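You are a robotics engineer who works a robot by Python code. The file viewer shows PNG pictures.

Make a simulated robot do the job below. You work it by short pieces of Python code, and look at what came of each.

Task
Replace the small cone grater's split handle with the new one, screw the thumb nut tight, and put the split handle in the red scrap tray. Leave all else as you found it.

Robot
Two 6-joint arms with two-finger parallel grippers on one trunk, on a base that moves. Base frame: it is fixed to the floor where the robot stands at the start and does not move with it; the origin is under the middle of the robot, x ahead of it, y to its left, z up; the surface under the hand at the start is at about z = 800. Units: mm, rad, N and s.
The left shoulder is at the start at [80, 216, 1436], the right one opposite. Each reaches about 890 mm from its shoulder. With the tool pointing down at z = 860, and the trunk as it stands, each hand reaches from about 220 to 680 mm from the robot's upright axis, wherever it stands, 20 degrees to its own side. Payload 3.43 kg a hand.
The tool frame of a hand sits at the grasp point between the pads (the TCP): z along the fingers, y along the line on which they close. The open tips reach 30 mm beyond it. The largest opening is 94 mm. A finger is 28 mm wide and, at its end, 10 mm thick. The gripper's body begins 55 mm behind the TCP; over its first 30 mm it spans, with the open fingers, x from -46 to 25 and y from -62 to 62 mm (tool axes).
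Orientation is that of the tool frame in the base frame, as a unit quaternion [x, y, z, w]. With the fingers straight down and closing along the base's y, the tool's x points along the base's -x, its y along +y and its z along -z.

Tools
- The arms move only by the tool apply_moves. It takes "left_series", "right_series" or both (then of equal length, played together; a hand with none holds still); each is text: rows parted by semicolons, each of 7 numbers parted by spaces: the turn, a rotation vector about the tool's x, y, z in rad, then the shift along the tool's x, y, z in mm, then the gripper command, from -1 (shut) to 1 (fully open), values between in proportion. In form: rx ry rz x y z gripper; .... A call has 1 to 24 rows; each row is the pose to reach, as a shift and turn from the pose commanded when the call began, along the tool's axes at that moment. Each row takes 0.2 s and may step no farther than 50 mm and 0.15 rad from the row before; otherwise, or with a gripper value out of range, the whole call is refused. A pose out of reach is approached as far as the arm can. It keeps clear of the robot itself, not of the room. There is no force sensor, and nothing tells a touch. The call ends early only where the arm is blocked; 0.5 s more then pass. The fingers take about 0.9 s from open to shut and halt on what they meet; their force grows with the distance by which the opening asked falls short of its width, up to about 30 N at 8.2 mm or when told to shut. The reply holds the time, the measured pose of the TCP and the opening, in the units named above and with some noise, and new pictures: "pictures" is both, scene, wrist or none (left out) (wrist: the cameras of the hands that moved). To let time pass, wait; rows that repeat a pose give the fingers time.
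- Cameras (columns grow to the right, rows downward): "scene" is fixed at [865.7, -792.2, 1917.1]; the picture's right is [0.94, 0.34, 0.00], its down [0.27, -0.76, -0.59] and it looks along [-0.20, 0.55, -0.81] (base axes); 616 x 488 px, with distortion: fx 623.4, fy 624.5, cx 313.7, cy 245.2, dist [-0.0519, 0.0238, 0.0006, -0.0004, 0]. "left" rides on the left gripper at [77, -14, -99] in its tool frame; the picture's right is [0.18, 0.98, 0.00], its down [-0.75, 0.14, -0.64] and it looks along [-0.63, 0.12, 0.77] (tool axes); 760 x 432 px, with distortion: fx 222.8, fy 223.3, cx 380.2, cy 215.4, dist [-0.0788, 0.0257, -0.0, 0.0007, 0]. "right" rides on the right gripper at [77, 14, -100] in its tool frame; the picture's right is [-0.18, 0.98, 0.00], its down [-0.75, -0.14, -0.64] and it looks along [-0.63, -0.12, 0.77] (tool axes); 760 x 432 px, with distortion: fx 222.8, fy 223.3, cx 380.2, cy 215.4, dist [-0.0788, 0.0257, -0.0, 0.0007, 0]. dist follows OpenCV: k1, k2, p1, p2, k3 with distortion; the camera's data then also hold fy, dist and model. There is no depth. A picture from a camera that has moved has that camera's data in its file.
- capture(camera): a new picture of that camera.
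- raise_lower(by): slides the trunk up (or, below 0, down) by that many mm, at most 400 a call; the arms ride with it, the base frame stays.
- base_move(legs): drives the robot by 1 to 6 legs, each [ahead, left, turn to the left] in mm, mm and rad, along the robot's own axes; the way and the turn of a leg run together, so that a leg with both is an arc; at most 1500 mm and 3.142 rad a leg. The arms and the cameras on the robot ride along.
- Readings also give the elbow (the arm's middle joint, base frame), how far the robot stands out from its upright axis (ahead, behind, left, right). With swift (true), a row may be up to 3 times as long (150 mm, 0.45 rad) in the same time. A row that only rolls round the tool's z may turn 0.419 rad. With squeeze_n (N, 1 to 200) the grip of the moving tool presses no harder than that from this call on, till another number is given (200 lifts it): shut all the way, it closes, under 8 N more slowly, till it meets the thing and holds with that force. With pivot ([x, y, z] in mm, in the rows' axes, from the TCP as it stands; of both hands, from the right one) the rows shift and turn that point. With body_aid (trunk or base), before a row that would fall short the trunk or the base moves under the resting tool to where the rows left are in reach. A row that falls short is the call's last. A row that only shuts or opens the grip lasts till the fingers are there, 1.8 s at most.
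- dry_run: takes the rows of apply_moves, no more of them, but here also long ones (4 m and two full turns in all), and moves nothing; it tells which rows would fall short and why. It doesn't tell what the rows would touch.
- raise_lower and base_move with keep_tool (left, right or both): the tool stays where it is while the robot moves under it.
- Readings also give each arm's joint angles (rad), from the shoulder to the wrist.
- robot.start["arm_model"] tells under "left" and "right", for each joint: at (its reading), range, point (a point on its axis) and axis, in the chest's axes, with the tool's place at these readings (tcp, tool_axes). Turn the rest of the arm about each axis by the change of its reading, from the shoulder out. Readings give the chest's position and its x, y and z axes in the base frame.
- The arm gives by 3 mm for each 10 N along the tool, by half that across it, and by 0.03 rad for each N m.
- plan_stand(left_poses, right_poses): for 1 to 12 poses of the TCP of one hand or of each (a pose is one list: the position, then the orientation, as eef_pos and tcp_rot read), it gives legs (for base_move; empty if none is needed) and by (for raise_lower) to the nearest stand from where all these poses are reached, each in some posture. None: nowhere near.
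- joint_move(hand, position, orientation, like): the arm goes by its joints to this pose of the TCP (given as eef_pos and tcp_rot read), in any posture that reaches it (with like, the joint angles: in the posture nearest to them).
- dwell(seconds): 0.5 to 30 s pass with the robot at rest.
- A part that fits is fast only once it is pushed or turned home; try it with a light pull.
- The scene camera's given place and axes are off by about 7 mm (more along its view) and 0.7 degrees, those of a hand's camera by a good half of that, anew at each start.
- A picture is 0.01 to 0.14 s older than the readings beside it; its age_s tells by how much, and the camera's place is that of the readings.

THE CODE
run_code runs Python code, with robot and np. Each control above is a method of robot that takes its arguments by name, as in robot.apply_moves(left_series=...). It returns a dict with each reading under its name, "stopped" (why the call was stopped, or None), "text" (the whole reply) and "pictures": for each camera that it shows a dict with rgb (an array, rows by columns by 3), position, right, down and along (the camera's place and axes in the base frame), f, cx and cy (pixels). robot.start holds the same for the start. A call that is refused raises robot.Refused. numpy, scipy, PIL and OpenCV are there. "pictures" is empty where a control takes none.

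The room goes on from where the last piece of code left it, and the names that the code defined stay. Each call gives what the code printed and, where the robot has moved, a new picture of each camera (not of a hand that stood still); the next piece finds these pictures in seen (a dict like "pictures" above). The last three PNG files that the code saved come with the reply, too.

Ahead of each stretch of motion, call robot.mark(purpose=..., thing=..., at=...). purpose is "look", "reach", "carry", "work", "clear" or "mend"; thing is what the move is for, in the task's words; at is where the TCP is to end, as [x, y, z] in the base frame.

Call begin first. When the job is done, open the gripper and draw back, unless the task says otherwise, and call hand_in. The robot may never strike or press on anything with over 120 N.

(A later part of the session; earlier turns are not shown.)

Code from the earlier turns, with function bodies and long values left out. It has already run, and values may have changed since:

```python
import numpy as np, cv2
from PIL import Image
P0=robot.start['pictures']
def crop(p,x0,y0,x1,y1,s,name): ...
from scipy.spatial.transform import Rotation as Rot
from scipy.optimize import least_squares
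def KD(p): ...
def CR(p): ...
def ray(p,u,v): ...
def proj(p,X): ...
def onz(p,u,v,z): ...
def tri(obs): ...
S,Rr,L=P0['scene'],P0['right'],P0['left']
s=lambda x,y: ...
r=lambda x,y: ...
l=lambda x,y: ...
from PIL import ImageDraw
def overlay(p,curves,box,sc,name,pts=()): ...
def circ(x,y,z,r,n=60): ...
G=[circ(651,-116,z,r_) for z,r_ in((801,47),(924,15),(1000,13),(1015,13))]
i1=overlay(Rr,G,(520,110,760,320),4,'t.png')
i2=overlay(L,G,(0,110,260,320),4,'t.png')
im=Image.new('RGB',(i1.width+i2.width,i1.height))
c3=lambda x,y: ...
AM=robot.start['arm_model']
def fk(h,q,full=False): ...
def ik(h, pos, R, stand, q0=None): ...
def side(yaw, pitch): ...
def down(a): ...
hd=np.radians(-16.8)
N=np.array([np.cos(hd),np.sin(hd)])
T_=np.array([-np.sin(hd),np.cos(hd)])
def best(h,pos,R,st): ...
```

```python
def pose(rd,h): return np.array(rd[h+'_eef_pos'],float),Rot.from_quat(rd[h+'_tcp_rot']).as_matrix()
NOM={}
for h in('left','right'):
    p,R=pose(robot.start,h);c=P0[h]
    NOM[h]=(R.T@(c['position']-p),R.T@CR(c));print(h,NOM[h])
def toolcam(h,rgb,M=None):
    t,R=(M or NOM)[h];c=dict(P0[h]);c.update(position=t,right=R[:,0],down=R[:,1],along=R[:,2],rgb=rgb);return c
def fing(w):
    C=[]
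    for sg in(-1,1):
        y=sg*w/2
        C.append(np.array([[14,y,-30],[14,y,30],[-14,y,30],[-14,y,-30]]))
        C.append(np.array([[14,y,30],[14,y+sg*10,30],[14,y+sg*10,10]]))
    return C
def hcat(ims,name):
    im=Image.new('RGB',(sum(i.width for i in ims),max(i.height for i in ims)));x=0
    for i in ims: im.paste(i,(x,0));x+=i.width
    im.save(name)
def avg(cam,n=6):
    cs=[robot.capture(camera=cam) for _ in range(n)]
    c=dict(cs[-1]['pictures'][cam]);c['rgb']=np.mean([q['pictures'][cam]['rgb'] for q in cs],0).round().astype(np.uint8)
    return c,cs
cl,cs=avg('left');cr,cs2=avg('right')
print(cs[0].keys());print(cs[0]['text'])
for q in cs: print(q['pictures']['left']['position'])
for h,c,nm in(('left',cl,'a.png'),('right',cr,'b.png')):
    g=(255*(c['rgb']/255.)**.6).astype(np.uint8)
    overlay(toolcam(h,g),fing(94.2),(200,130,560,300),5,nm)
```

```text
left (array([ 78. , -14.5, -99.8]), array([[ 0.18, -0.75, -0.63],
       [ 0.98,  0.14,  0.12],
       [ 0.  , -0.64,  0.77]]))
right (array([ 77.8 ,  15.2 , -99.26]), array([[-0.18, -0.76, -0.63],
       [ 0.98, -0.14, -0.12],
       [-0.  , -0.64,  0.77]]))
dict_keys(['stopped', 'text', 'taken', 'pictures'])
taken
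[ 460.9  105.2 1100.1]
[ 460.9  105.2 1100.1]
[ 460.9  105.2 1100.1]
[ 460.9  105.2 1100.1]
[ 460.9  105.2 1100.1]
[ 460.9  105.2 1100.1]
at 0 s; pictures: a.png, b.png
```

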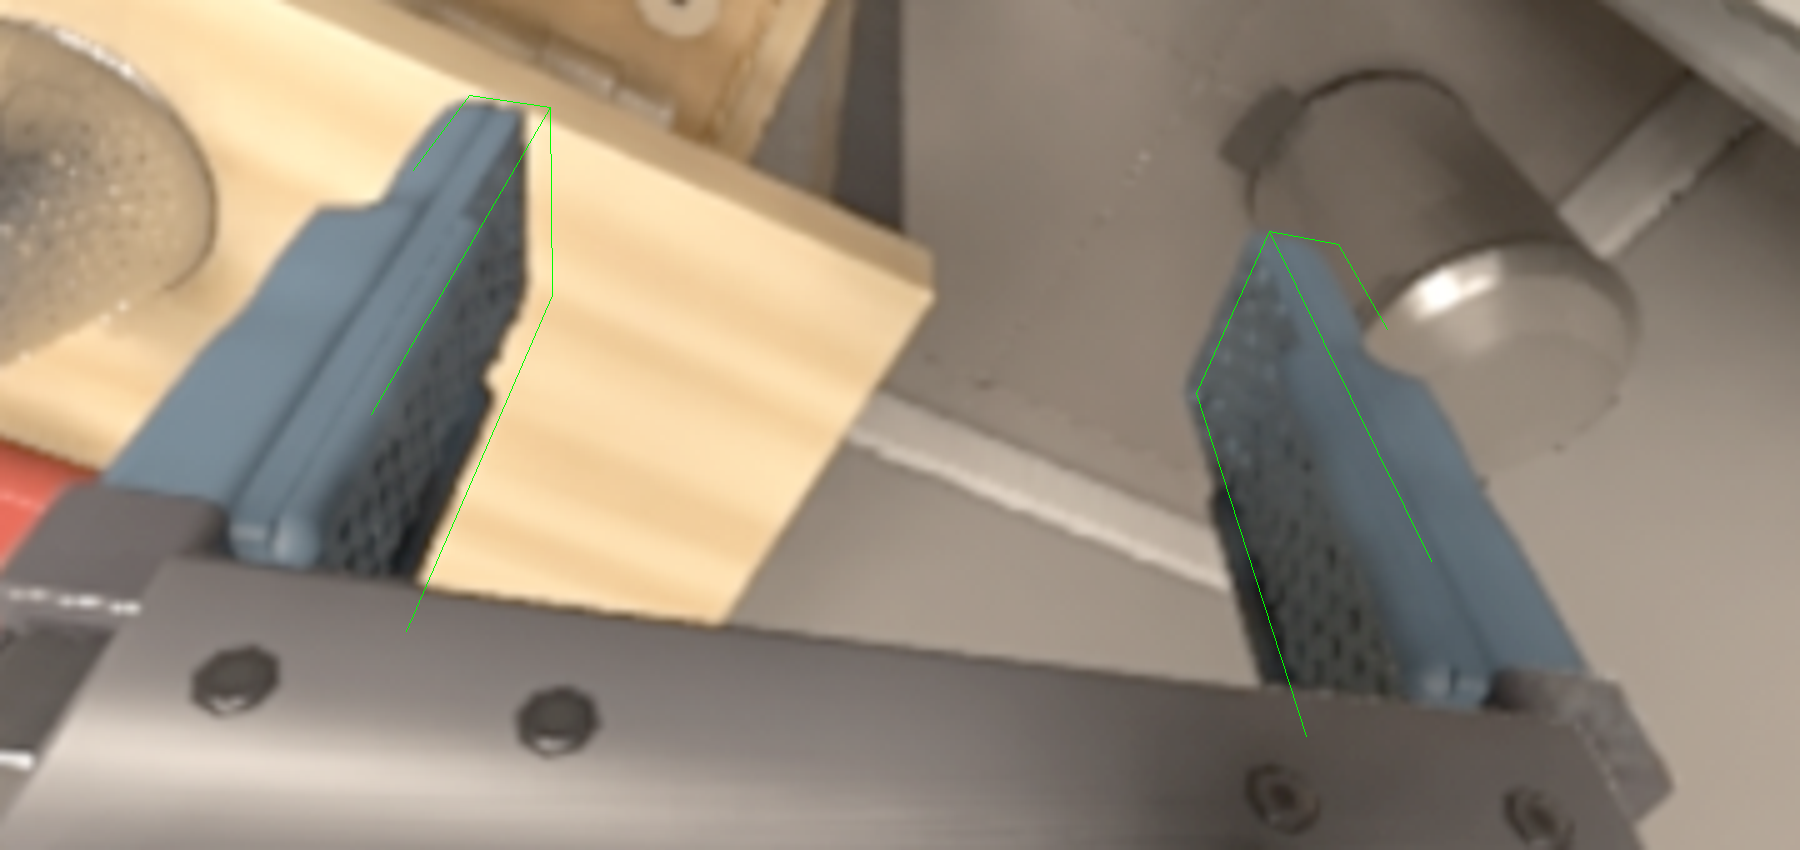

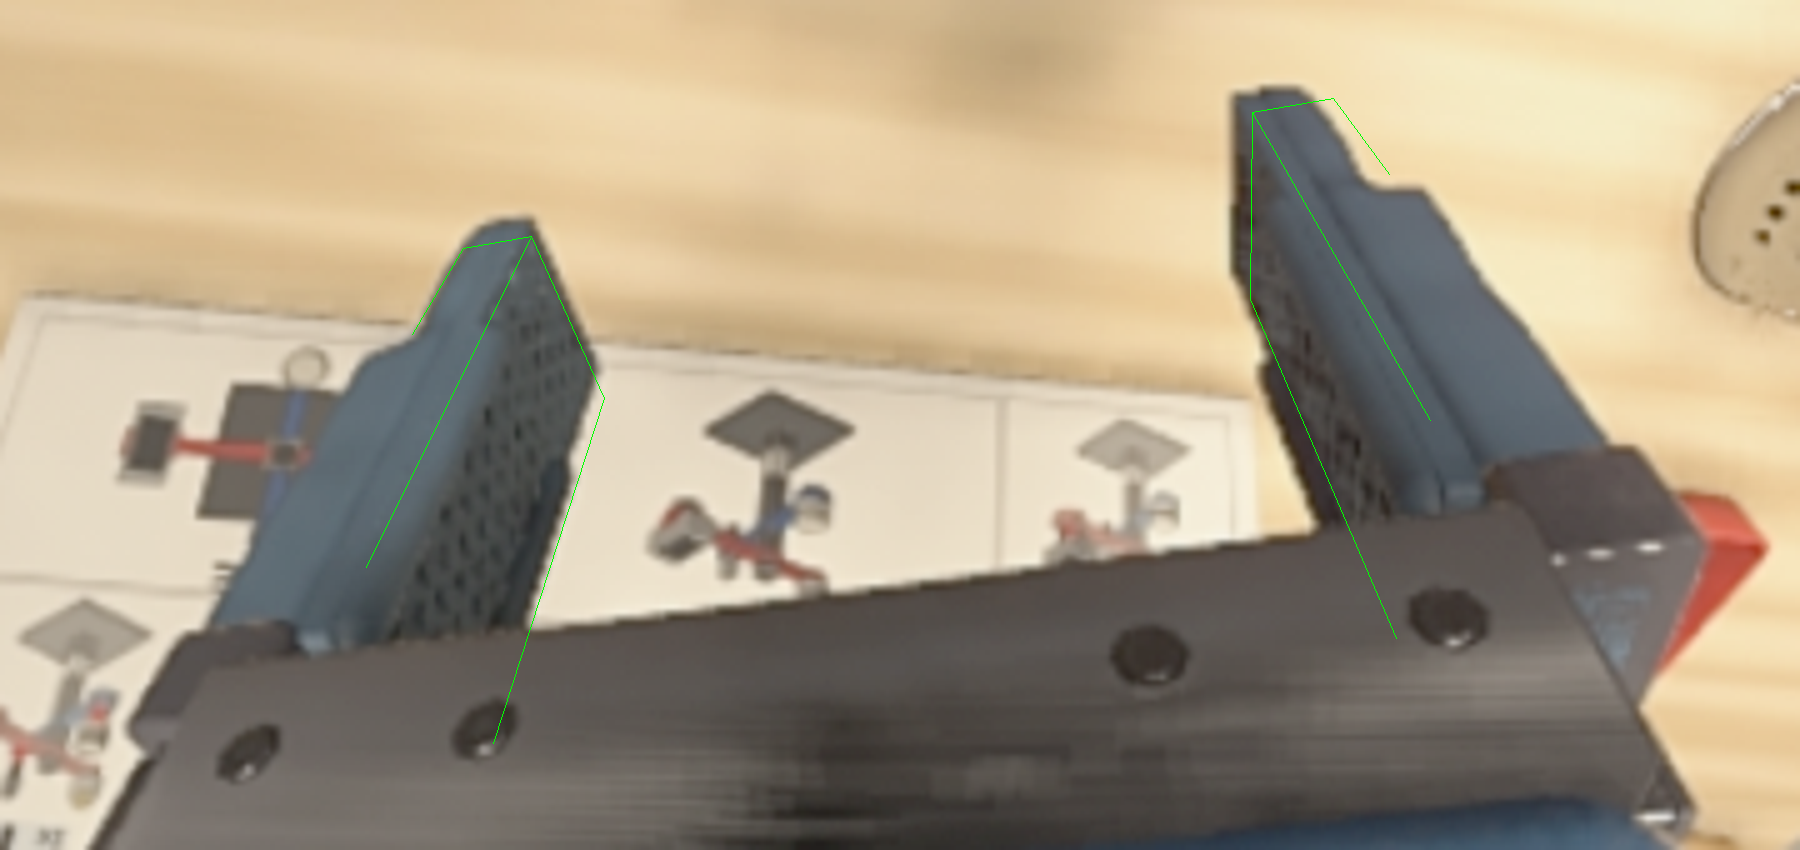

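```python
g5=lambda x,y:(200+x/5-.5,130+y/5-.5)
TIP={'left':[g5(524,110),g5(528,288),g5(1255,233),g5(1187,385)],'right':[g5(530,217),g5(599,367),g5(1233,95),g5(1233,272)]}
SCR={'left':[g5(236,680),g5(557,720),g5(1283,797),g5(1540,818)],'right':[g5(249,754),g5(486,731),g5(1150,655),g5(1449,617)]}
NOM['left']=(np.array([77.3,-14.3,-99.4]),NOM['left'][1]);NOM['right']=(np.array([77.3,14.3,-99.6]),NOM['right'][1])
def mounts(x):
    return {h:(NOM[h][0]+x[6*i:6*i+3],Rot.from_rotvec(x[6*i+3:6*i+6]).as_matrix()@NOM[h][1]) for i,h in enumerate(('left','right'))}
def grip_res(x,g):
    M=mounts(x);out=[]
    sx,sz,y1,y2,hw,tz=g
    for h in M:
        c=toolcam(h,None,M)
        out.append(((proj(c,[[hw,-47.1,tz],[-hw,-47.1,tz],[hw,47.1,tz],[-hw,47.1,tz]])-TIP[h])/.6).ravel())
        out.append(((proj(c,[[sx,-y2,sz],[sx,-y1,sz],[sx,y1,sz],[sx,y2,sz]])-SCR[h])/.4).ravel())
    out.append(x[:12]/np.tile([2.5]*3+[.0045]*3,2));out.append([(hw-14)/1,(tz-30)/.5])
    return np.concatenate(out)
s_=least_squares(lambda v:grip_res(v[:12],v[12:]),np.r_[np.zeros(12),15,-45,25,45,14,30])
XM=s_.x[:12];GG=s_.x[12:];print(XM[:3],np.degrees(XM[3:6]),XM[6:9],np.degrees(XM[9:12]),GG);print(s_.fun)
print(np.sqrt(np.diag(np.linalg.inv(s_.jac.T@s_.jac))))
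MT=mounts(XM)
def toolpose(c,h):
    R=CR(c)@NOM[h][1].T;return np.array(c['position'])-R@NOM[h][0],R
def fix(c,h,M=None):
    p,R=toolpose(c,h);t,Rc=(M or MT)[h];Rw=R@Rc
    d=dict(c);d.update(position=p+R@t,right=Rw[:,0],down=Rw[:,1],along=Rw[:,2]);return d
Lf,Rf=fix(cl,'left'),fix(cr,'right')
print('collar',tri([(Lf,*l(733,535)),(Rf,*r(605,545))]))
G=[circ(651,-116,z,r_) for z,r_ in((801,45),(922,14),(998,12),(1013,12))]
hcat([overlay(Rf,G,(520,110,760,320),4,'t.png'),overlay(Lf,G,(0,110,260,320),4,'t.png')],'a.png')
```

```text
[-0.92  2.39  1.33] [-0.09  0.16  0.09] [-0.14  2.05 -3.9 ] [-0.01 -0.25 -0.08] [ 22.75 -61.75  21.22  38.65  13.11  30.1 ]
[ 0.08 -0.49  0.28 -0.17 -0.14 -0.5   0.12  0.62 -0.24  0.07  0.42  0.11 -0.09 -0.37 -0.19  0.38  0.27  0.32 -0.37  0.72  0.09  0.38  0.24 -0.56  0.11  0.05
 -0.41 -0.34  0.28  0.06 -0.04  0.02 -0.37  0.96  0.53 -0.36  0.64  0.34 -0.06  0.82 -1.56 -0.05 -0.98 -0.29 -0.89  0.21]
[0.49 0.39 0.66 0.   0.   0.   0.5  0.49 0.66 0.   0.   0.   1.01 0.9  0.38 0.68 0.17 0.48]
collar (array([ 653.8 , -116.8 ,  923.57]), [0.4, 0.4])
at 0 s; pictures: t.png, a.png
```

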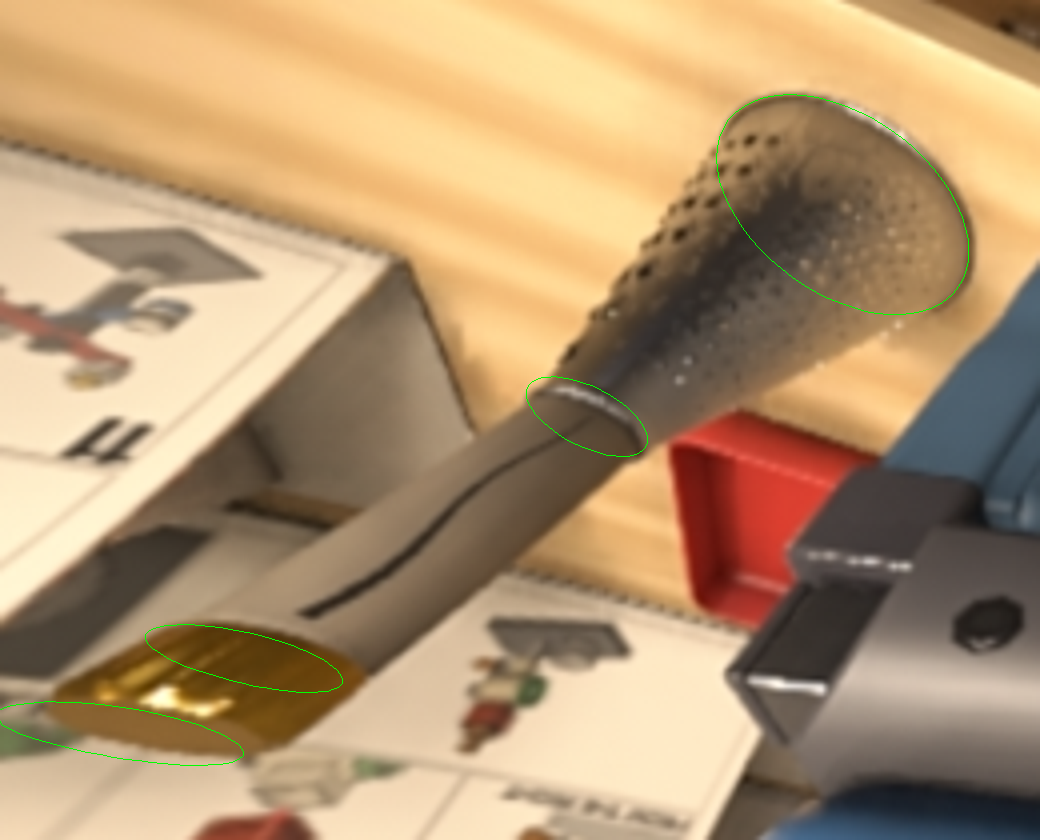

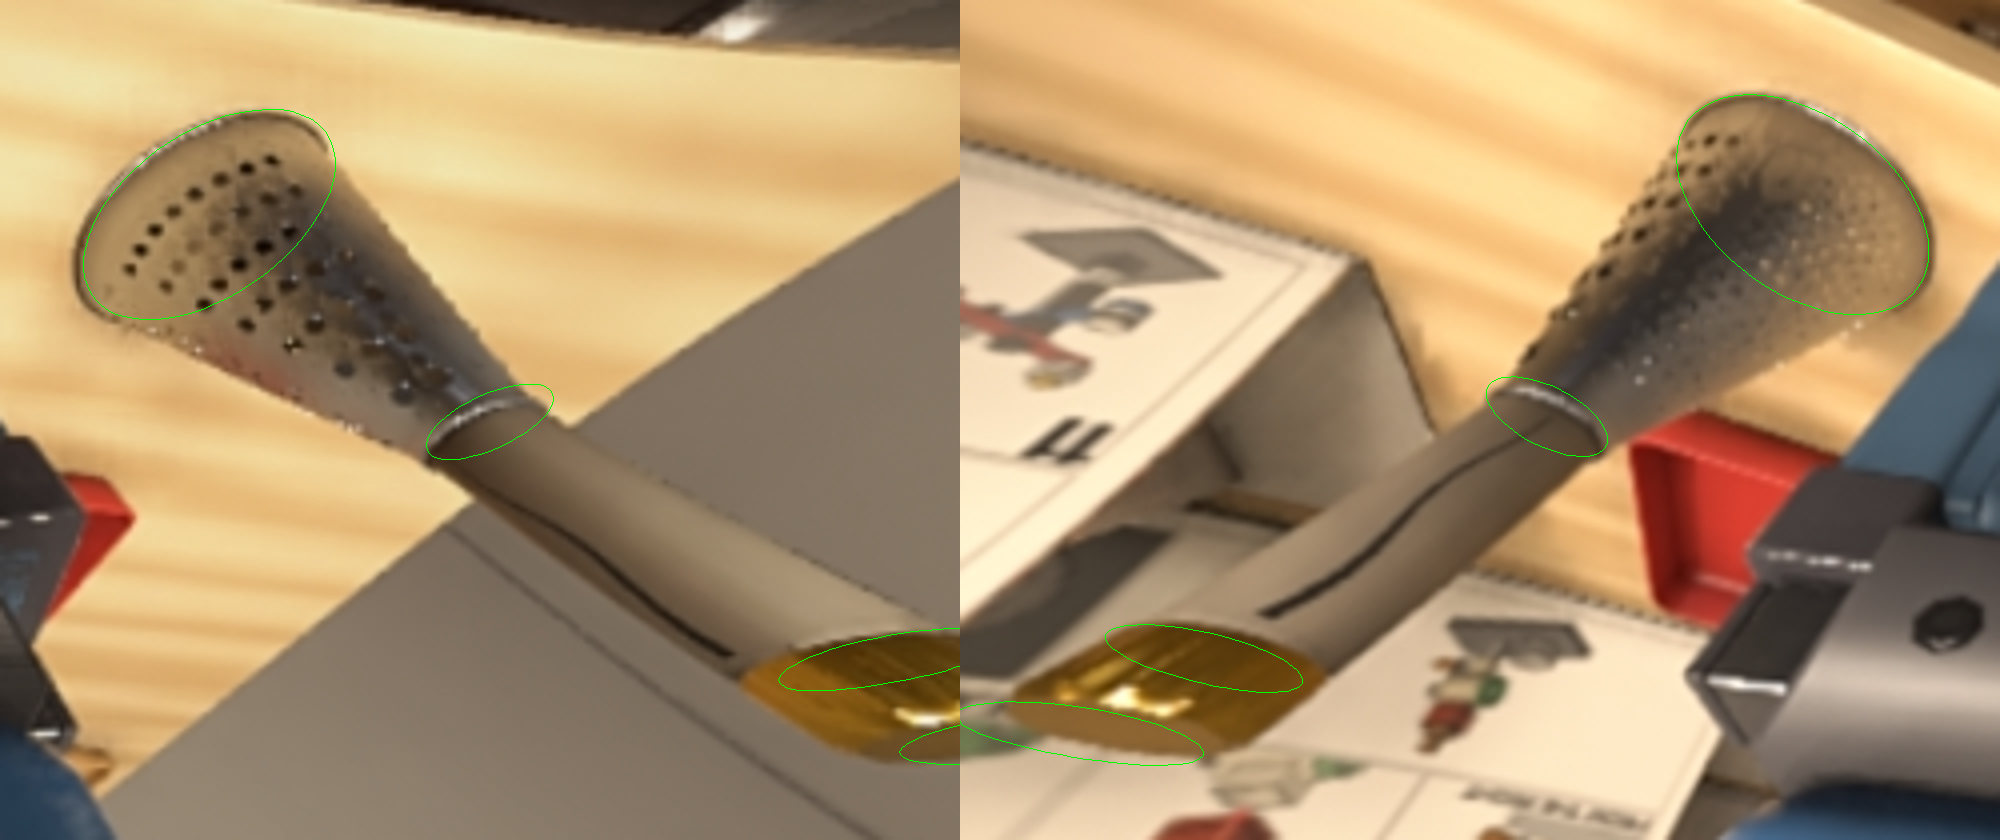

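```python
def dcurve(c,curve,pts):
    uv=proj(c,curve);a=uv[:-1];d=uv[1:]-a;out=[]
    for q in np.array(pts):
        t=np.clip(((q-a)*d).sum(1)/(d*d).sum(1),0,1);e=q-(a+t[:,None]*d);n=np.linalg.norm(e,axis=1);i=n.argmin()
        out.append(n[i]*np.sign(d[i,0]*e[i,1]-d[i,1]*e[i,0]))
    return np.array(out)
def dside(c,P,A,rad,pts):
    # distance (px) of silhouette rays from a cylinder (point P, axis A)
    out=[]
    for q in pts:
        o,d=ray(c,*q);n=np.cross(d,A);n/=np.linalg.norm(n)
        m=np.cross(A,n);t=((P-o)@m)/(d@m)
        out.append((abs((P-o)@n)-rad)/t*223)
    return np.array(out)
mp=lambda f,ps:[f(*q) for q in ps]
O0=[('right',cr,dict(base=mp(r,[(92,330),(100,375),(110,270),(180,195),(260,148),(330,138),(390,160),(410,188)]),
 collar=mp(r,[(532,570),(545,548),(600,508),(650,495),(682,510)]),nb=mp(r,[(925,853),(990,815),(1060,797),(1140,790),(1195,795)]),nt=mp(r,[(1080,948),(1130,953),(1190,950)]),
 hs=mp(r,[(720,537),(1000,690),(1170,785),(560,600),(750,735),(920,848)]))),
 ('left',cl,dict(base=mp(l,[(903,165),(940,127),(1000,116),(1080,130),(1170,197),(1217,300),(1200,362),(1170,392)]),
 collar=mp(l,[(662,500),(690,482),(760,500),(800,550),(803,570)]),nb=mp(l,[(215,783),(270,777),(350,788),(420,815),(460,845)]),nt=mp(l,[(100,893),(200,897),(290,915),(100,917),(200,938),(300,945),(62,885)]),
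 hs=mp(l,[(660,510),(450,655),(260,775),(785,580),(620,715),(465,840)])))]
def grater_res(x,g,obs):
    M=mounts(x);gx,gy,zb,rb,zc,rc,znb,znt,rn,rh=g;out=[]
    for h,c,o in obs:
        cf=fix(c,h,M)
        for k,(z,rr) in dict(base=(zb,rb),collar=(zc,rc),nb=(znb,rn),nt=(znt,rn)).items():
            if k in o: out.append(dcurve(cf,circ(gx,gy,z,rr,120),o[k])/.7)
        if 'hs' in o: out.append(dside(cf,np.array([gx,gy,950]),np.array([0,0,1.]),rh,o['hs'])/.7)
    out.append([(zb-802)/3]);return np.concatenate(out)
s_=least_squares(lambda v:np.r_[grip_res(v[:12],v[12:18]),grater_res(v[:12],v[18:],O0)],np.r_[XM,GG,653.5,-116.8,801,45,922,14,998,1012,12,13])
print(s_.x[:3],np.degrees(s_.x[3:6]),s_.x[6:9],np.degrees(s_.x[9:12]));GR=s_.x[18:];print(GR);print(np.sqrt(np.diag(np.linalg.inv(s_.jac.T@s_.jac)))[18:]);print(np.abs(s_.fun).max(),s_.fun.std())
XM=s_.x[:12];GG=s_.x[12:18];MT=mounts(XM)
def under(yaw,pitch): return side(yaw,pitch)@np.diag([-1.,-1,1])
st=(0,0,0,1435.4)
for yaw in(-45,-60,-75):
    for nm,z,pt in(('cone',893,15),('handle',975,35),('lift',1075,35)):
        print(yaw,nm,ik('left',[653.5,-116.8,z],under(yaw,pt),st,[0,.6,0,1.2,0,-.6,0])[:2])
for z in(1030,1060,1090,1110): print(z,ik('right',[653.5,-116.8,z],down(180),st)[:2])
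```

```text
[-0.05  2.41  1.69] [-0.06 -0.25  0.05] [ 0.7   1.87 -3.67] [-0.04 -0.54 -0.18]
[ 653.88 -116.37  799.02   46.5   924.16   13.5   996.74 1012.55   11.95   11.99]
[0.77 0.58 1.24 0.3  0.95 0.27 0.84 0.83 0.15 0.31]
4.443460058718992 0.9881108760111043
-45 cone (array([-0.42,  0.59,  0.  ,  0.38,  2.28, -0.47, -2.43]), 2.0582453987338274e-12)
-45 handle (array([-0.44,  0.43,  0.  ,  1.17,  0.44, -0.71, -0.54]), 2.6902109591602244e-13)
-45 lift (array([-0.44,  0.45,  0.  ,  1.45,  0.34, -1.  , -0.39]), 3.843103321604678e-13)
-60 cone (array([-0.34,  0.7 ,  0.  ,  0.22,  1.93, -0.7 , -2.26]), 13.633049040953457)
-60 handle (array([-0.36,  0.5 ,  0.  ,  1.04,  0.75, -0.87, -0.97]), 3.6973035326586883e-13)
-60 lift (array([-0.36,  0.51,  0.  ,  1.35,  0.62, -1.11, -0.74]), 4.633155537520899e-12)
-75 cone (array([-0.29,  0.74,  0.  ,  0.22,  1.65, -0.87, -2.13]), 35.3083400179935)
-75 handle (array([-0.31,  0.64,  0.  ,  0.81,  0.93, -1.04, -1.32]), 3.2528039639329334e-13)
-75 lift (array([-0.31,  0.61,  0.  ,  1.17,  0.81, -1.26, -1.04]), 9.665153972456087e-13)
1030 (array([-0.17,  0.72,  0.  ,  1.12,  0.  , -1.84,  0.17]), 2.7379893924931614e-13)
1060 (array([-0.17,  0.74,  0.  ,  1.18,  0.  , -1.92,  0.17]), 2.6662033462633954e-13)
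1090 (array([-0.17,  0.76,  0.  ,  1.23,  0.  , -1.99,  0.17]), 1.6862044789661117e-10)
1110 (array([-0.17,  0.78,  0.  ,  1.24,  0.  , -2.01,  0.17]), 7.1811780767063595)
at 0 s; pictures: none, as the robot has not moved
```

```python
import time
CMD={'left':[np.array([538.8,119.2,1000.3]),down(180),1.0],'right':[np.array([522.0,-397.3,1000.4]),down(180),1.0]}
gw=lambda w:float(np.clip(w/94.2*2-1,-1,1))
LOG=[]
def rowstr(h,seq):
    p0,R0,_=CMD[h];out=[];prev=np.zeros(3)
    for p,R,g in seq:
        rv=Rot.from_matrix(R0.T@R).as_rotvec();n=np.linalg.norm(rv)
        if n>1e-6:
            alt=rv*(1-2*np.pi/n)
            if np.linalg.norm(alt-prev)<np.linalg.norm(rv-prev): rv=alt
        prev=rv;d=R0.T@(np.array(p)-p0)
        out.append(' '.join('%.5f'%v for v in rv)+' '+' '.join('%.3f'%v for v in d)+' %.4f'%g)
    return '; '.join(out)
def chk(h,seq):
    p,R,_=CMD[h];mt=mr=0
    for p2,R2,g in seq:
        mt=max(mt,np.linalg.norm(p2-p));mr=max(mr,Rot.from_matrix(R.T@R2).magnitude());p,R=p2,R2
    return round(mt,1),round(mr,3)
def report(rd,hs=('left','right')):
    print('t',rd.get('t'),'stopped',rd['stopped'],'chest',rd.get('chest position'))
    for h in hs:
        if h+'_eef_pos' not in rd: continue
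        p,R=pose(rd,h)
        print(' ',h,p,'err',p-CMD[h][0],'rot err deg',np.degrees(Rot.from_matrix(R@CMD[h][1].T).as_rotvec()),'w',rd[h+'_gripper_width'],'q',rd[h+'_joint angles'])
def go(left=None,right=None,dry=False,**kw):
    a={};sq=dict(left=left,right=right)
    n=max(len(v) for v in sq.values() if v)
    for h,v in sq.items():
        if v:
            v=list(v)+[v[-1]]*(n-len(v));sq[h]=v;a[h+'_series']=rowstr(h,v)
    if dry:
        for h,v in sq.items():
            if v: print(h,len(v),chk(h,v))
        rd=robot.dry_run(**a);print(rd['text']);return rd
    kw.setdefault('pictures','none')
    rd=robot.apply_moves(**a,**kw)
    for h,v in sq.items():
        if v: CMD[h]=[np.array(v[-1][0],float),v[-1][1],v[-1][2]]
    LOG.append(rd);report(rd);return rd
def ease(n,k=None):
    k=k or max(1,min(4,n//3));v=np.array([min(1,(i+1)/(k+1),(n-i)/(k+1)) for i in range(n)]);return np.cumsum(v)/v.sum()
def bez(P,u):
    P=[np.array(p,float) for p in P]
    while len(P)>1: P=[a*(1-u)+b*u for a,b in zip(P[:-1],P[1:])]
    return P[0]
def line(h,p1,R1=None,g1=None,n=6,via=(),start=None,k=None):
    p0,R0,g0=start or CMD[h];R1=R0 if R1 is None else R1;g1=g0 if g1 is None else g1
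    rv=Rot.from_matrix(R0.T@R1).as_rotvec()
    return [(bez([p0,*via,p1],u),R0@Rot.from_rotvec(rv*u).as_matrix(),g0+(g1-g0)*u) for u in ease(n,k)]
def simq(h,seq,st,q0,every=3):
    q=q0
    for i,(p,R,g) in enumerate(seq):
        q,e,pts=ik(h,p,R,st,q)
        if i%every==0 or i==len(seq)-1: print(i,p,q,round(e,1),'elbow',pts[3].round(),'wrist',pts[5].round())
AX=np.array([653.9,-116.4])
RC=under(-55,30);cone=np.r_[AX,895.]
Lseq=[(bez([CMD['left'][0],cone-110*RC[:,2]],u),under(-55*u,90-60*u),1.0) for u in ease(22)]
Rseq=line('right',np.r_[AX,1060],down(28),gw(56),n=22,via=[(560,-320,1070)],k=3)
simq('left',Lseq+[(cone,RC,1)],st,AM['left']['at']);simq('right',Rseq,st,AM['right']['at'])
go(Lseq,Rseq,dry=True);
```

```text
0 [539.47 117.45 999.74] [-0.21  0.36  0.    1.63 -0.   -1.98  0.2 ] 0.0 elbow [ 239.  182. 1110.] wrist [ 537.  117. 1205.]
3 [545.52 101.69 994.71] [-0.25  0.32  0.    1.66 -0.02 -1.87  0.13] 0.0 elbow [ 226.  179. 1104.] wrist [ 522.  104. 1198.]
6 [555.59  75.43 986.33] [-0.29  0.26  0.    1.7  -0.01 -1.67  0.02] 0.0 elbow [ 204.  179. 1095.] wrist [ 499.   91. 1183.]
9 [565.67  49.17 977.94] [-0.31  0.21  0.    1.71  0.05 -1.45 -0.11] 0.0 elbow [ 185.  182. 1089.] wrist [ 482.   87. 1161.]
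12 [575.75  22.91 969.56] [-0.31  0.17  0.    1.67  0.18 -1.23 -0.29] 0.0 elbow [ 173.  186. 1085.] wrist [ 474.   91. 1134.]
15 [585.82  -3.35 961.18] [-0.29  0.16  0.    1.58  0.39 -1.02 -0.54] 0.0 elbow [ 170.  189. 1084.] wrist [ 476.   98. 1102.]
18 [595.23 -27.86 953.35] [-0.26  0.19  0.    1.44  0.69 -0.88 -0.87] 0.0 elbow [ 181.  188. 1087.] wrist [ 489.  105. 1068.]
21 [599.26 -38.37 950.  ] [-0.25  0.22  0.    1.35  0.84 -0.85 -1.04] 0.0 elbow [ 190.  187. 1090.] wrist [ 497.  107. 1052.]
22 [ 653.9 -116.4  895. ] [-0.38  0.57  0.    0.61  1.19 -0.54 -1.45] 0.0 elbow [ 291.  132. 1151.] wrist [552.  29. 997.]
0 [ 523.01 -395.24 1002.22] [ 0.38  0.39  0.    1.59 -0.   -1.98 -0.35] 0.0 elbow [ 239. -280. 1115.] wrist [ 523. -395. 1207.]
3 [ 532.97 -374.77 1017.34] [ 0.34  0.41  0.    1.61 -0.   -2.01  0.01] 2.6 elbow [ 247. -274. 1117.] wrist [ 532. -374. 1221.]
6 [ 548.68 -341.96 1034.02] [ 0.26  0.42  0.    1.62  0.   -2.01  0.5 ] 10.6 elbow [ 256. -263. 1120.] wrist [ 544. -341. 1233.]
9 [ 567.19 -302.86 1046.74] [ 0.18  0.45  0.    1.61  0.   -2.01  1.01] 14.7 elbow [ 269. -249. 1126.] wrist [ 562. -302. 1243.]
12 [ 588.48 -257.46 1055.49] [ 0.08  0.51  0.    1.55  0.   -2.01  1.52] 14.0 elbow [ 287. -233. 1137.] wrist [ 584. -257. 1252.]
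15 [ 612.56 -205.76 1060.27] [-0.02  0.58  0.    1.45  0.   -2.01  2.04] 6.9 elbow [ 310. -211. 1154.] wrist [ 611. -206. 1261.]
18 [ 639.42 -147.76 1061.08] [-0.12  0.68  0.    1.29  0.   -1.97  2.56] 0.0 elbow [ 335. -185. 1177.] wrist [ 639. -148. 1266.]
21 [ 653.9 -116.4 1060. ] [-0.17  0.74  0.    1.18  0.   -1.92  2.82] 0.0 elbow [ 347. -169. 1193.] wrist [ 654. -116. 1265.]
left 22 (np.float64(9.8), 0.079)
right 22 (np.float64(22.1), 0.14)
right hand would fall short: row 5, 6, 7, 8, 9, 10, 11, 12, 13, 14, 15, 16, 17 (row 5: joint 5 at its end (1 is at the shoulder); short by 14.0 mm and 0.14 rad; another posture of the arm reaches the last pose; with body_aid the robot looks for a place from which the rows are in reach)
at 0 s; pictures: scene
```

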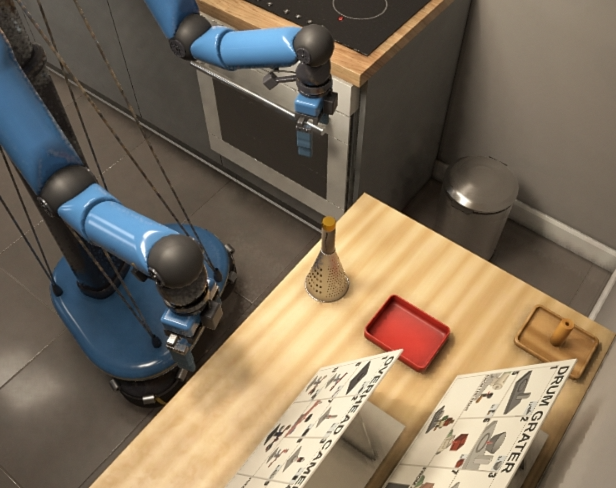

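```python
Rseq=line('right',np.r_[AX,1056],down(28),gw(56),n=22,via=[(600,-370,1005),(650,-230,1062)],k=3)
simq('right',Rseq,st,AM['right']['at'],2)
go(Lseq,Rseq,dry=True);
```

```text
0 [ 525.06 -396.16 1000.61] [ 0.39  0.4   0.    1.58 -0.   -1.97 -0.35] 0.0 elbow [ 241. -281. 1116.] wrist [ 525. -396. 1206.]
2 [ 539.94 -388.8  1002.41] [ 0.36  0.43  0.    1.53 -0.   -1.96 -0.15] 0.0 elbow [ 252. -280. 1121.] wrist [ 540. -389. 1207.]
4 [ 562.14 -371.61 1007.56] [ 0.31  0.47  0.    1.47  0.   -1.95  0.18] 0.0 elbow [ 268. -277. 1130.] wrist [ 562. -372. 1213.]
6 [ 582.26 -348.64 1014.77] [ 0.26  0.52  0.    1.43  0.   -1.94  0.51] 0.0 elbow [ 283. -270. 1139.] wrist [ 582. -349. 1220.]
8 [ 600.17 -320.84 1023.24] [ 0.2   0.55  0.    1.39  0.   -1.94  0.85] 0.0 elbow [ 297. -260. 1147.] wrist [ 600. -321. 1228.]
10 [ 615.74 -289.21 1032.17] [ 0.14  0.59  0.    1.36  0.   -1.95  1.19] 0.0 elbow [ 310. -247. 1155.] wrist [ 616. -289. 1237.]
12 [ 628.85 -254.71 1040.75] [ 0.07  0.62  0.    1.32  0.   -1.95  1.53] 0.0 elbow [ 321. -233. 1163.] wrist [ 629. -255. 1246.]
14 [ 639.36 -218.32 1048.17] [ 0.01  0.66  0.    1.29  0.   -1.95  1.88] 0.0 elbow [ 330. -217. 1171.] wrist [ 639. -218. 1253.]
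16 [ 647.16 -181.   1053.62] [-0.06  0.69  0.    1.25  0.   -1.94  2.22] 0.0 elbow [ 338. -200. 1179.] wrist [ 647. -181. 1259.]
18 [ 652.12 -143.73 1056.3 ] [-0.12  0.72  0.    1.2   0.   -1.92  2.57] 0.0 elbow [ 344. -183. 1187.] wrist [ 652. -144. 1261.]
20 [ 653.72 -120.9  1056.2 ] [-0.16  0.73  0.    1.18  0.   -1.91  2.78] 0.0 elbow [ 346. -172. 1191.] wrist [ 654. -121. 1261.]
21 [ 653.9 -116.4 1056. ] [-0.17  0.74  0.    1.17  0.   -1.9   2.82] 0.0 elbow [ 346. -170. 1192.] wrist [ 654. -116. 1261.]
left 22 (np.float64(9.8), 0.079)
right 22 (np.float64(19.3), 0.14)
every row is in reach
at 0 s; pictures: scene
```

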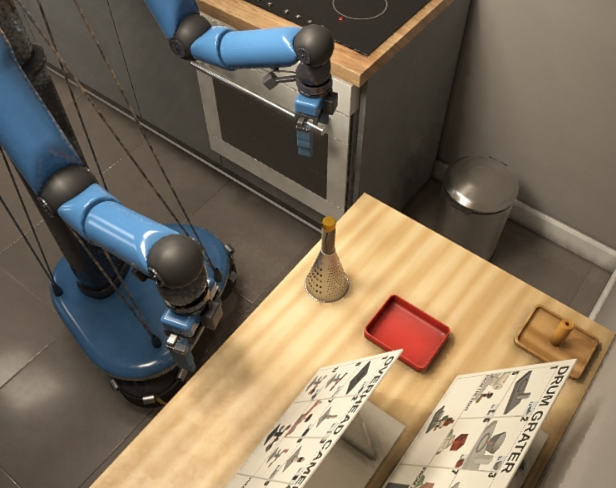

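```python
robot.mark(purpose='reach',thing='cone grater (left hand) and thumb nut (right hand)',at=[653.9,-116.4,1056])
rd=go(Lseq,Rseq)
cl1,_=avg('left');cr1,_=avg('right')
def gcurves(g):
    gx,gy,zb,rb,zc,rc,znb,znt,rn,rh=g
    return [circ(gx,gy,z,r_) for z,r_ in((zb,rb),(zc,rc),(znb,rn),(znt,rn))]
overlay(fix(cl1,'left'),gcurves(GR),(280,20,480,300),4,'a.png')
overlay(fix(cr1,'right'),gcurves(GR),(280,60,480,280),5,'b.png')
print(toolpose(cl1,'left')[0],toolpose(cr1,'right')[0])
```

```text
t 5.0 stopped None chest [1.2, -0.1, 1435.4]
  left [600.  -38.6 950.1] err [ 0.74 -0.23  0.1 ] rot err deg [0.03 0.2  0.07] w 94.2 q [-0.257, 0.218, 0.0, 1.356, 0.838, -0.85, -1.031]
  right [ 653.5 -117.1 1054.9] err [-0.4 -0.7 -1.1] rot err deg [-0.14  0.08 -0.12] w 55.8 q [-0.171, 0.735, 0.0, 1.169, -0.002, -1.906, 2.827]
[600.28 -39.4  951.48] [ 653.96 -116.53 1054.26]
at 5 s; pictures: scene, right, left, a.png, b.png
```

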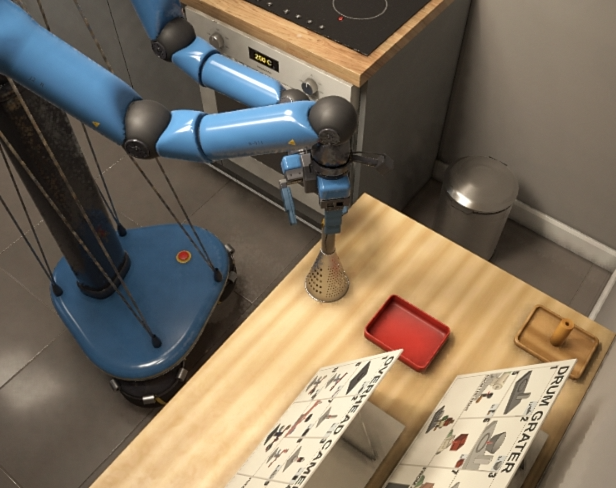

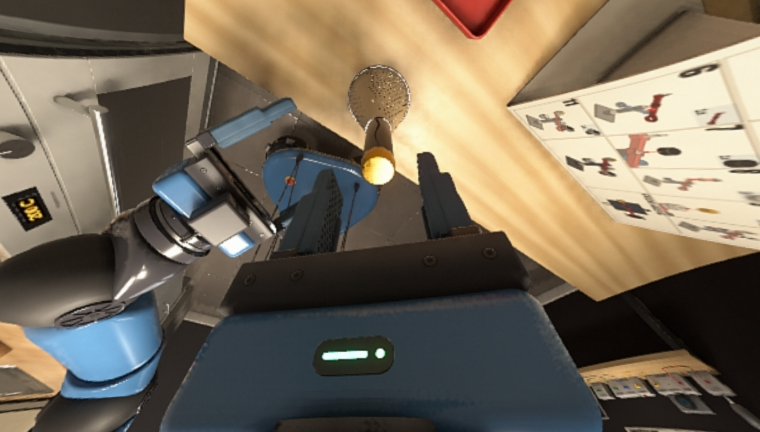

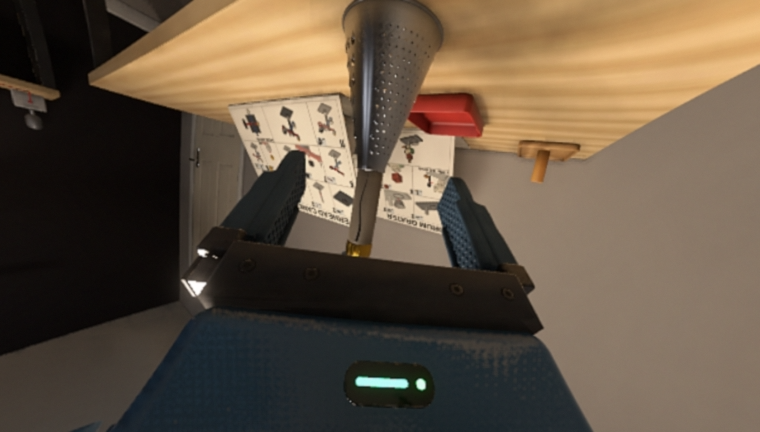

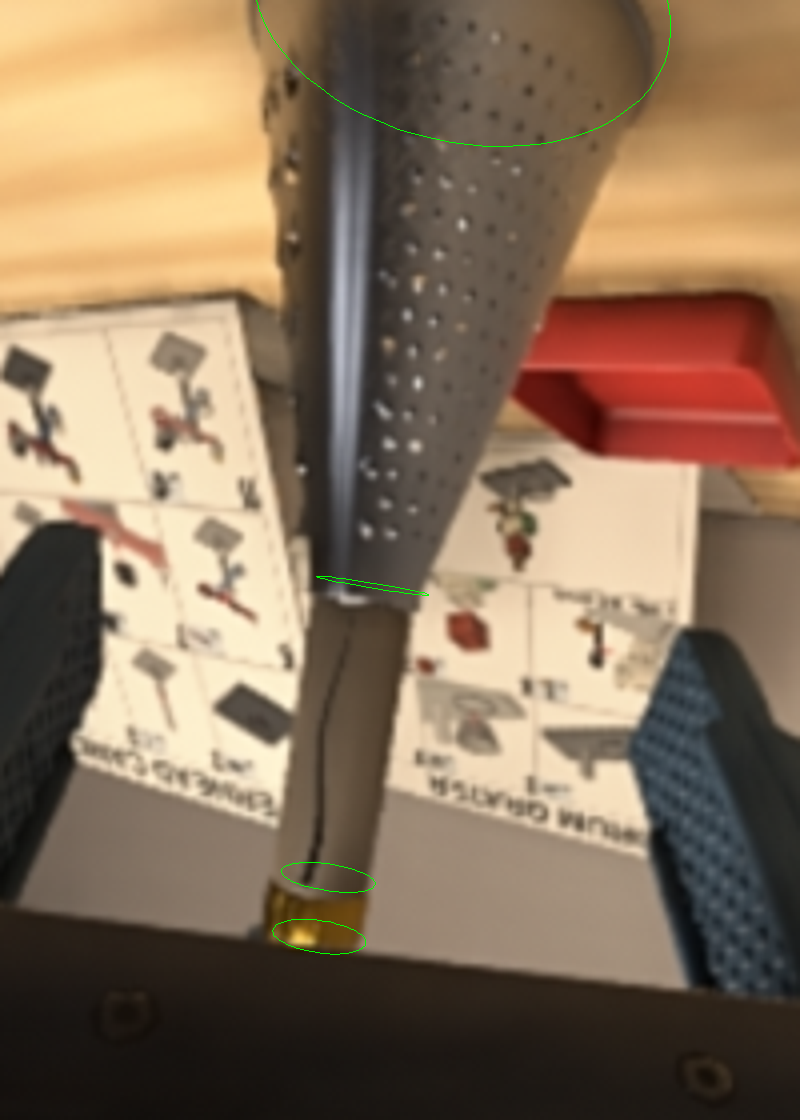

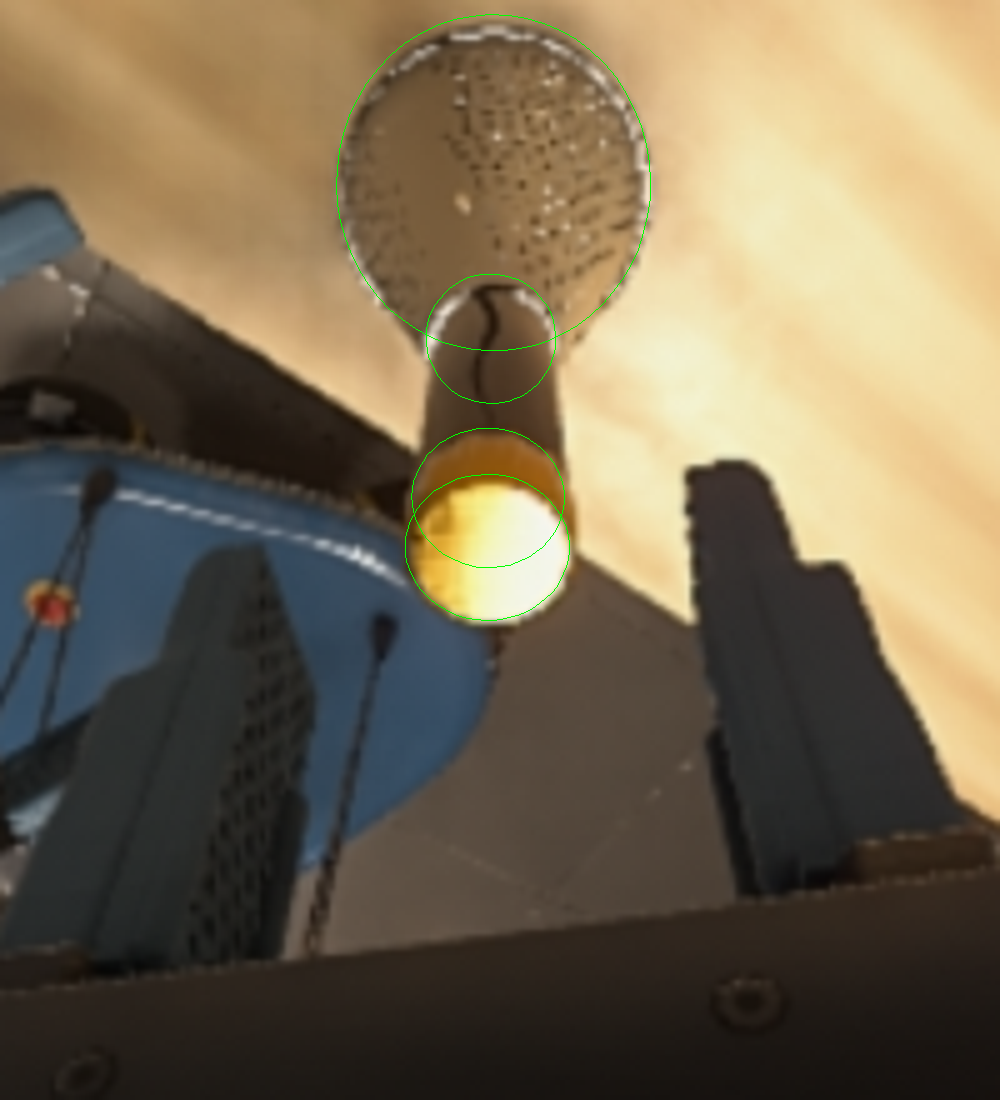

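```python
def fkw(h,rd):
    p,R=fk(h,rd[h+'_joint angles']);A=np.array(rd['chest axes']).T
    return np.array(rd['chest position'])+A@p,A@R
for h,c in(('left',cl1),('right',cr1)):
    print(h,'cmd',CMD[h][0],'read',pose(rd,h)[0],'cam',toolpose(c,h)[0],'seen',toolpose(seen[h],h)[0],'fk',fkw(h,rd)[0])
    for nm,R in(('read',pose(rd,h)[1]),('cam',toolpose(c,h)[1]),('seen',toolpose(seen[h],h)[1]),('fk',fkw(h,rd)[1])): print('   ',nm,np.degrees(Rot.from_matrix(R@CMD[h][1].T).as_rotvec()))
def gam(c,g=.6):
    d=dict(c);d['rgb']=(255*(c['rgb']/255.)**g).astype(np.uint8);return d
crop(gam(cl1,.7),330,150,400,270,10,'a.png');crop(gam(cl1),330,0,460,70,10,'b.png');crop(cr1,335,55,425,195,9,'c.png')
```

```text
left cmd [599.26 -38.37 950.  ] read [600.  -38.6 950.1] cam [600.28 -39.4  951.48] seen [600.28 -39.4  951.48] fk [600.97 -39.47 951.18]
    read [0.03 0.2  0.07]
    cam [0.06 0.05 0.13]
    seen [0.06 0.05 0.13]
    fk [-0.01  0.07  0.15]
right cmd [ 653.9 -116.4 1056. ] read [ 653.5 -117.1 1054.9] cam [ 653.96 -116.53 1054.26] seen [ 653.96 -116.53 1054.26] fk [ 654.65 -116.88 1055.48]
    read [-0.14  0.08 -0.12]
    cam [-0.11  0.39 -0.25]
    seen [-0.11  0.39 -0.25]
    fk [-0.13  0.09 -0.22]
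at 5 s; pictures: a.png, b.png, c.png
```

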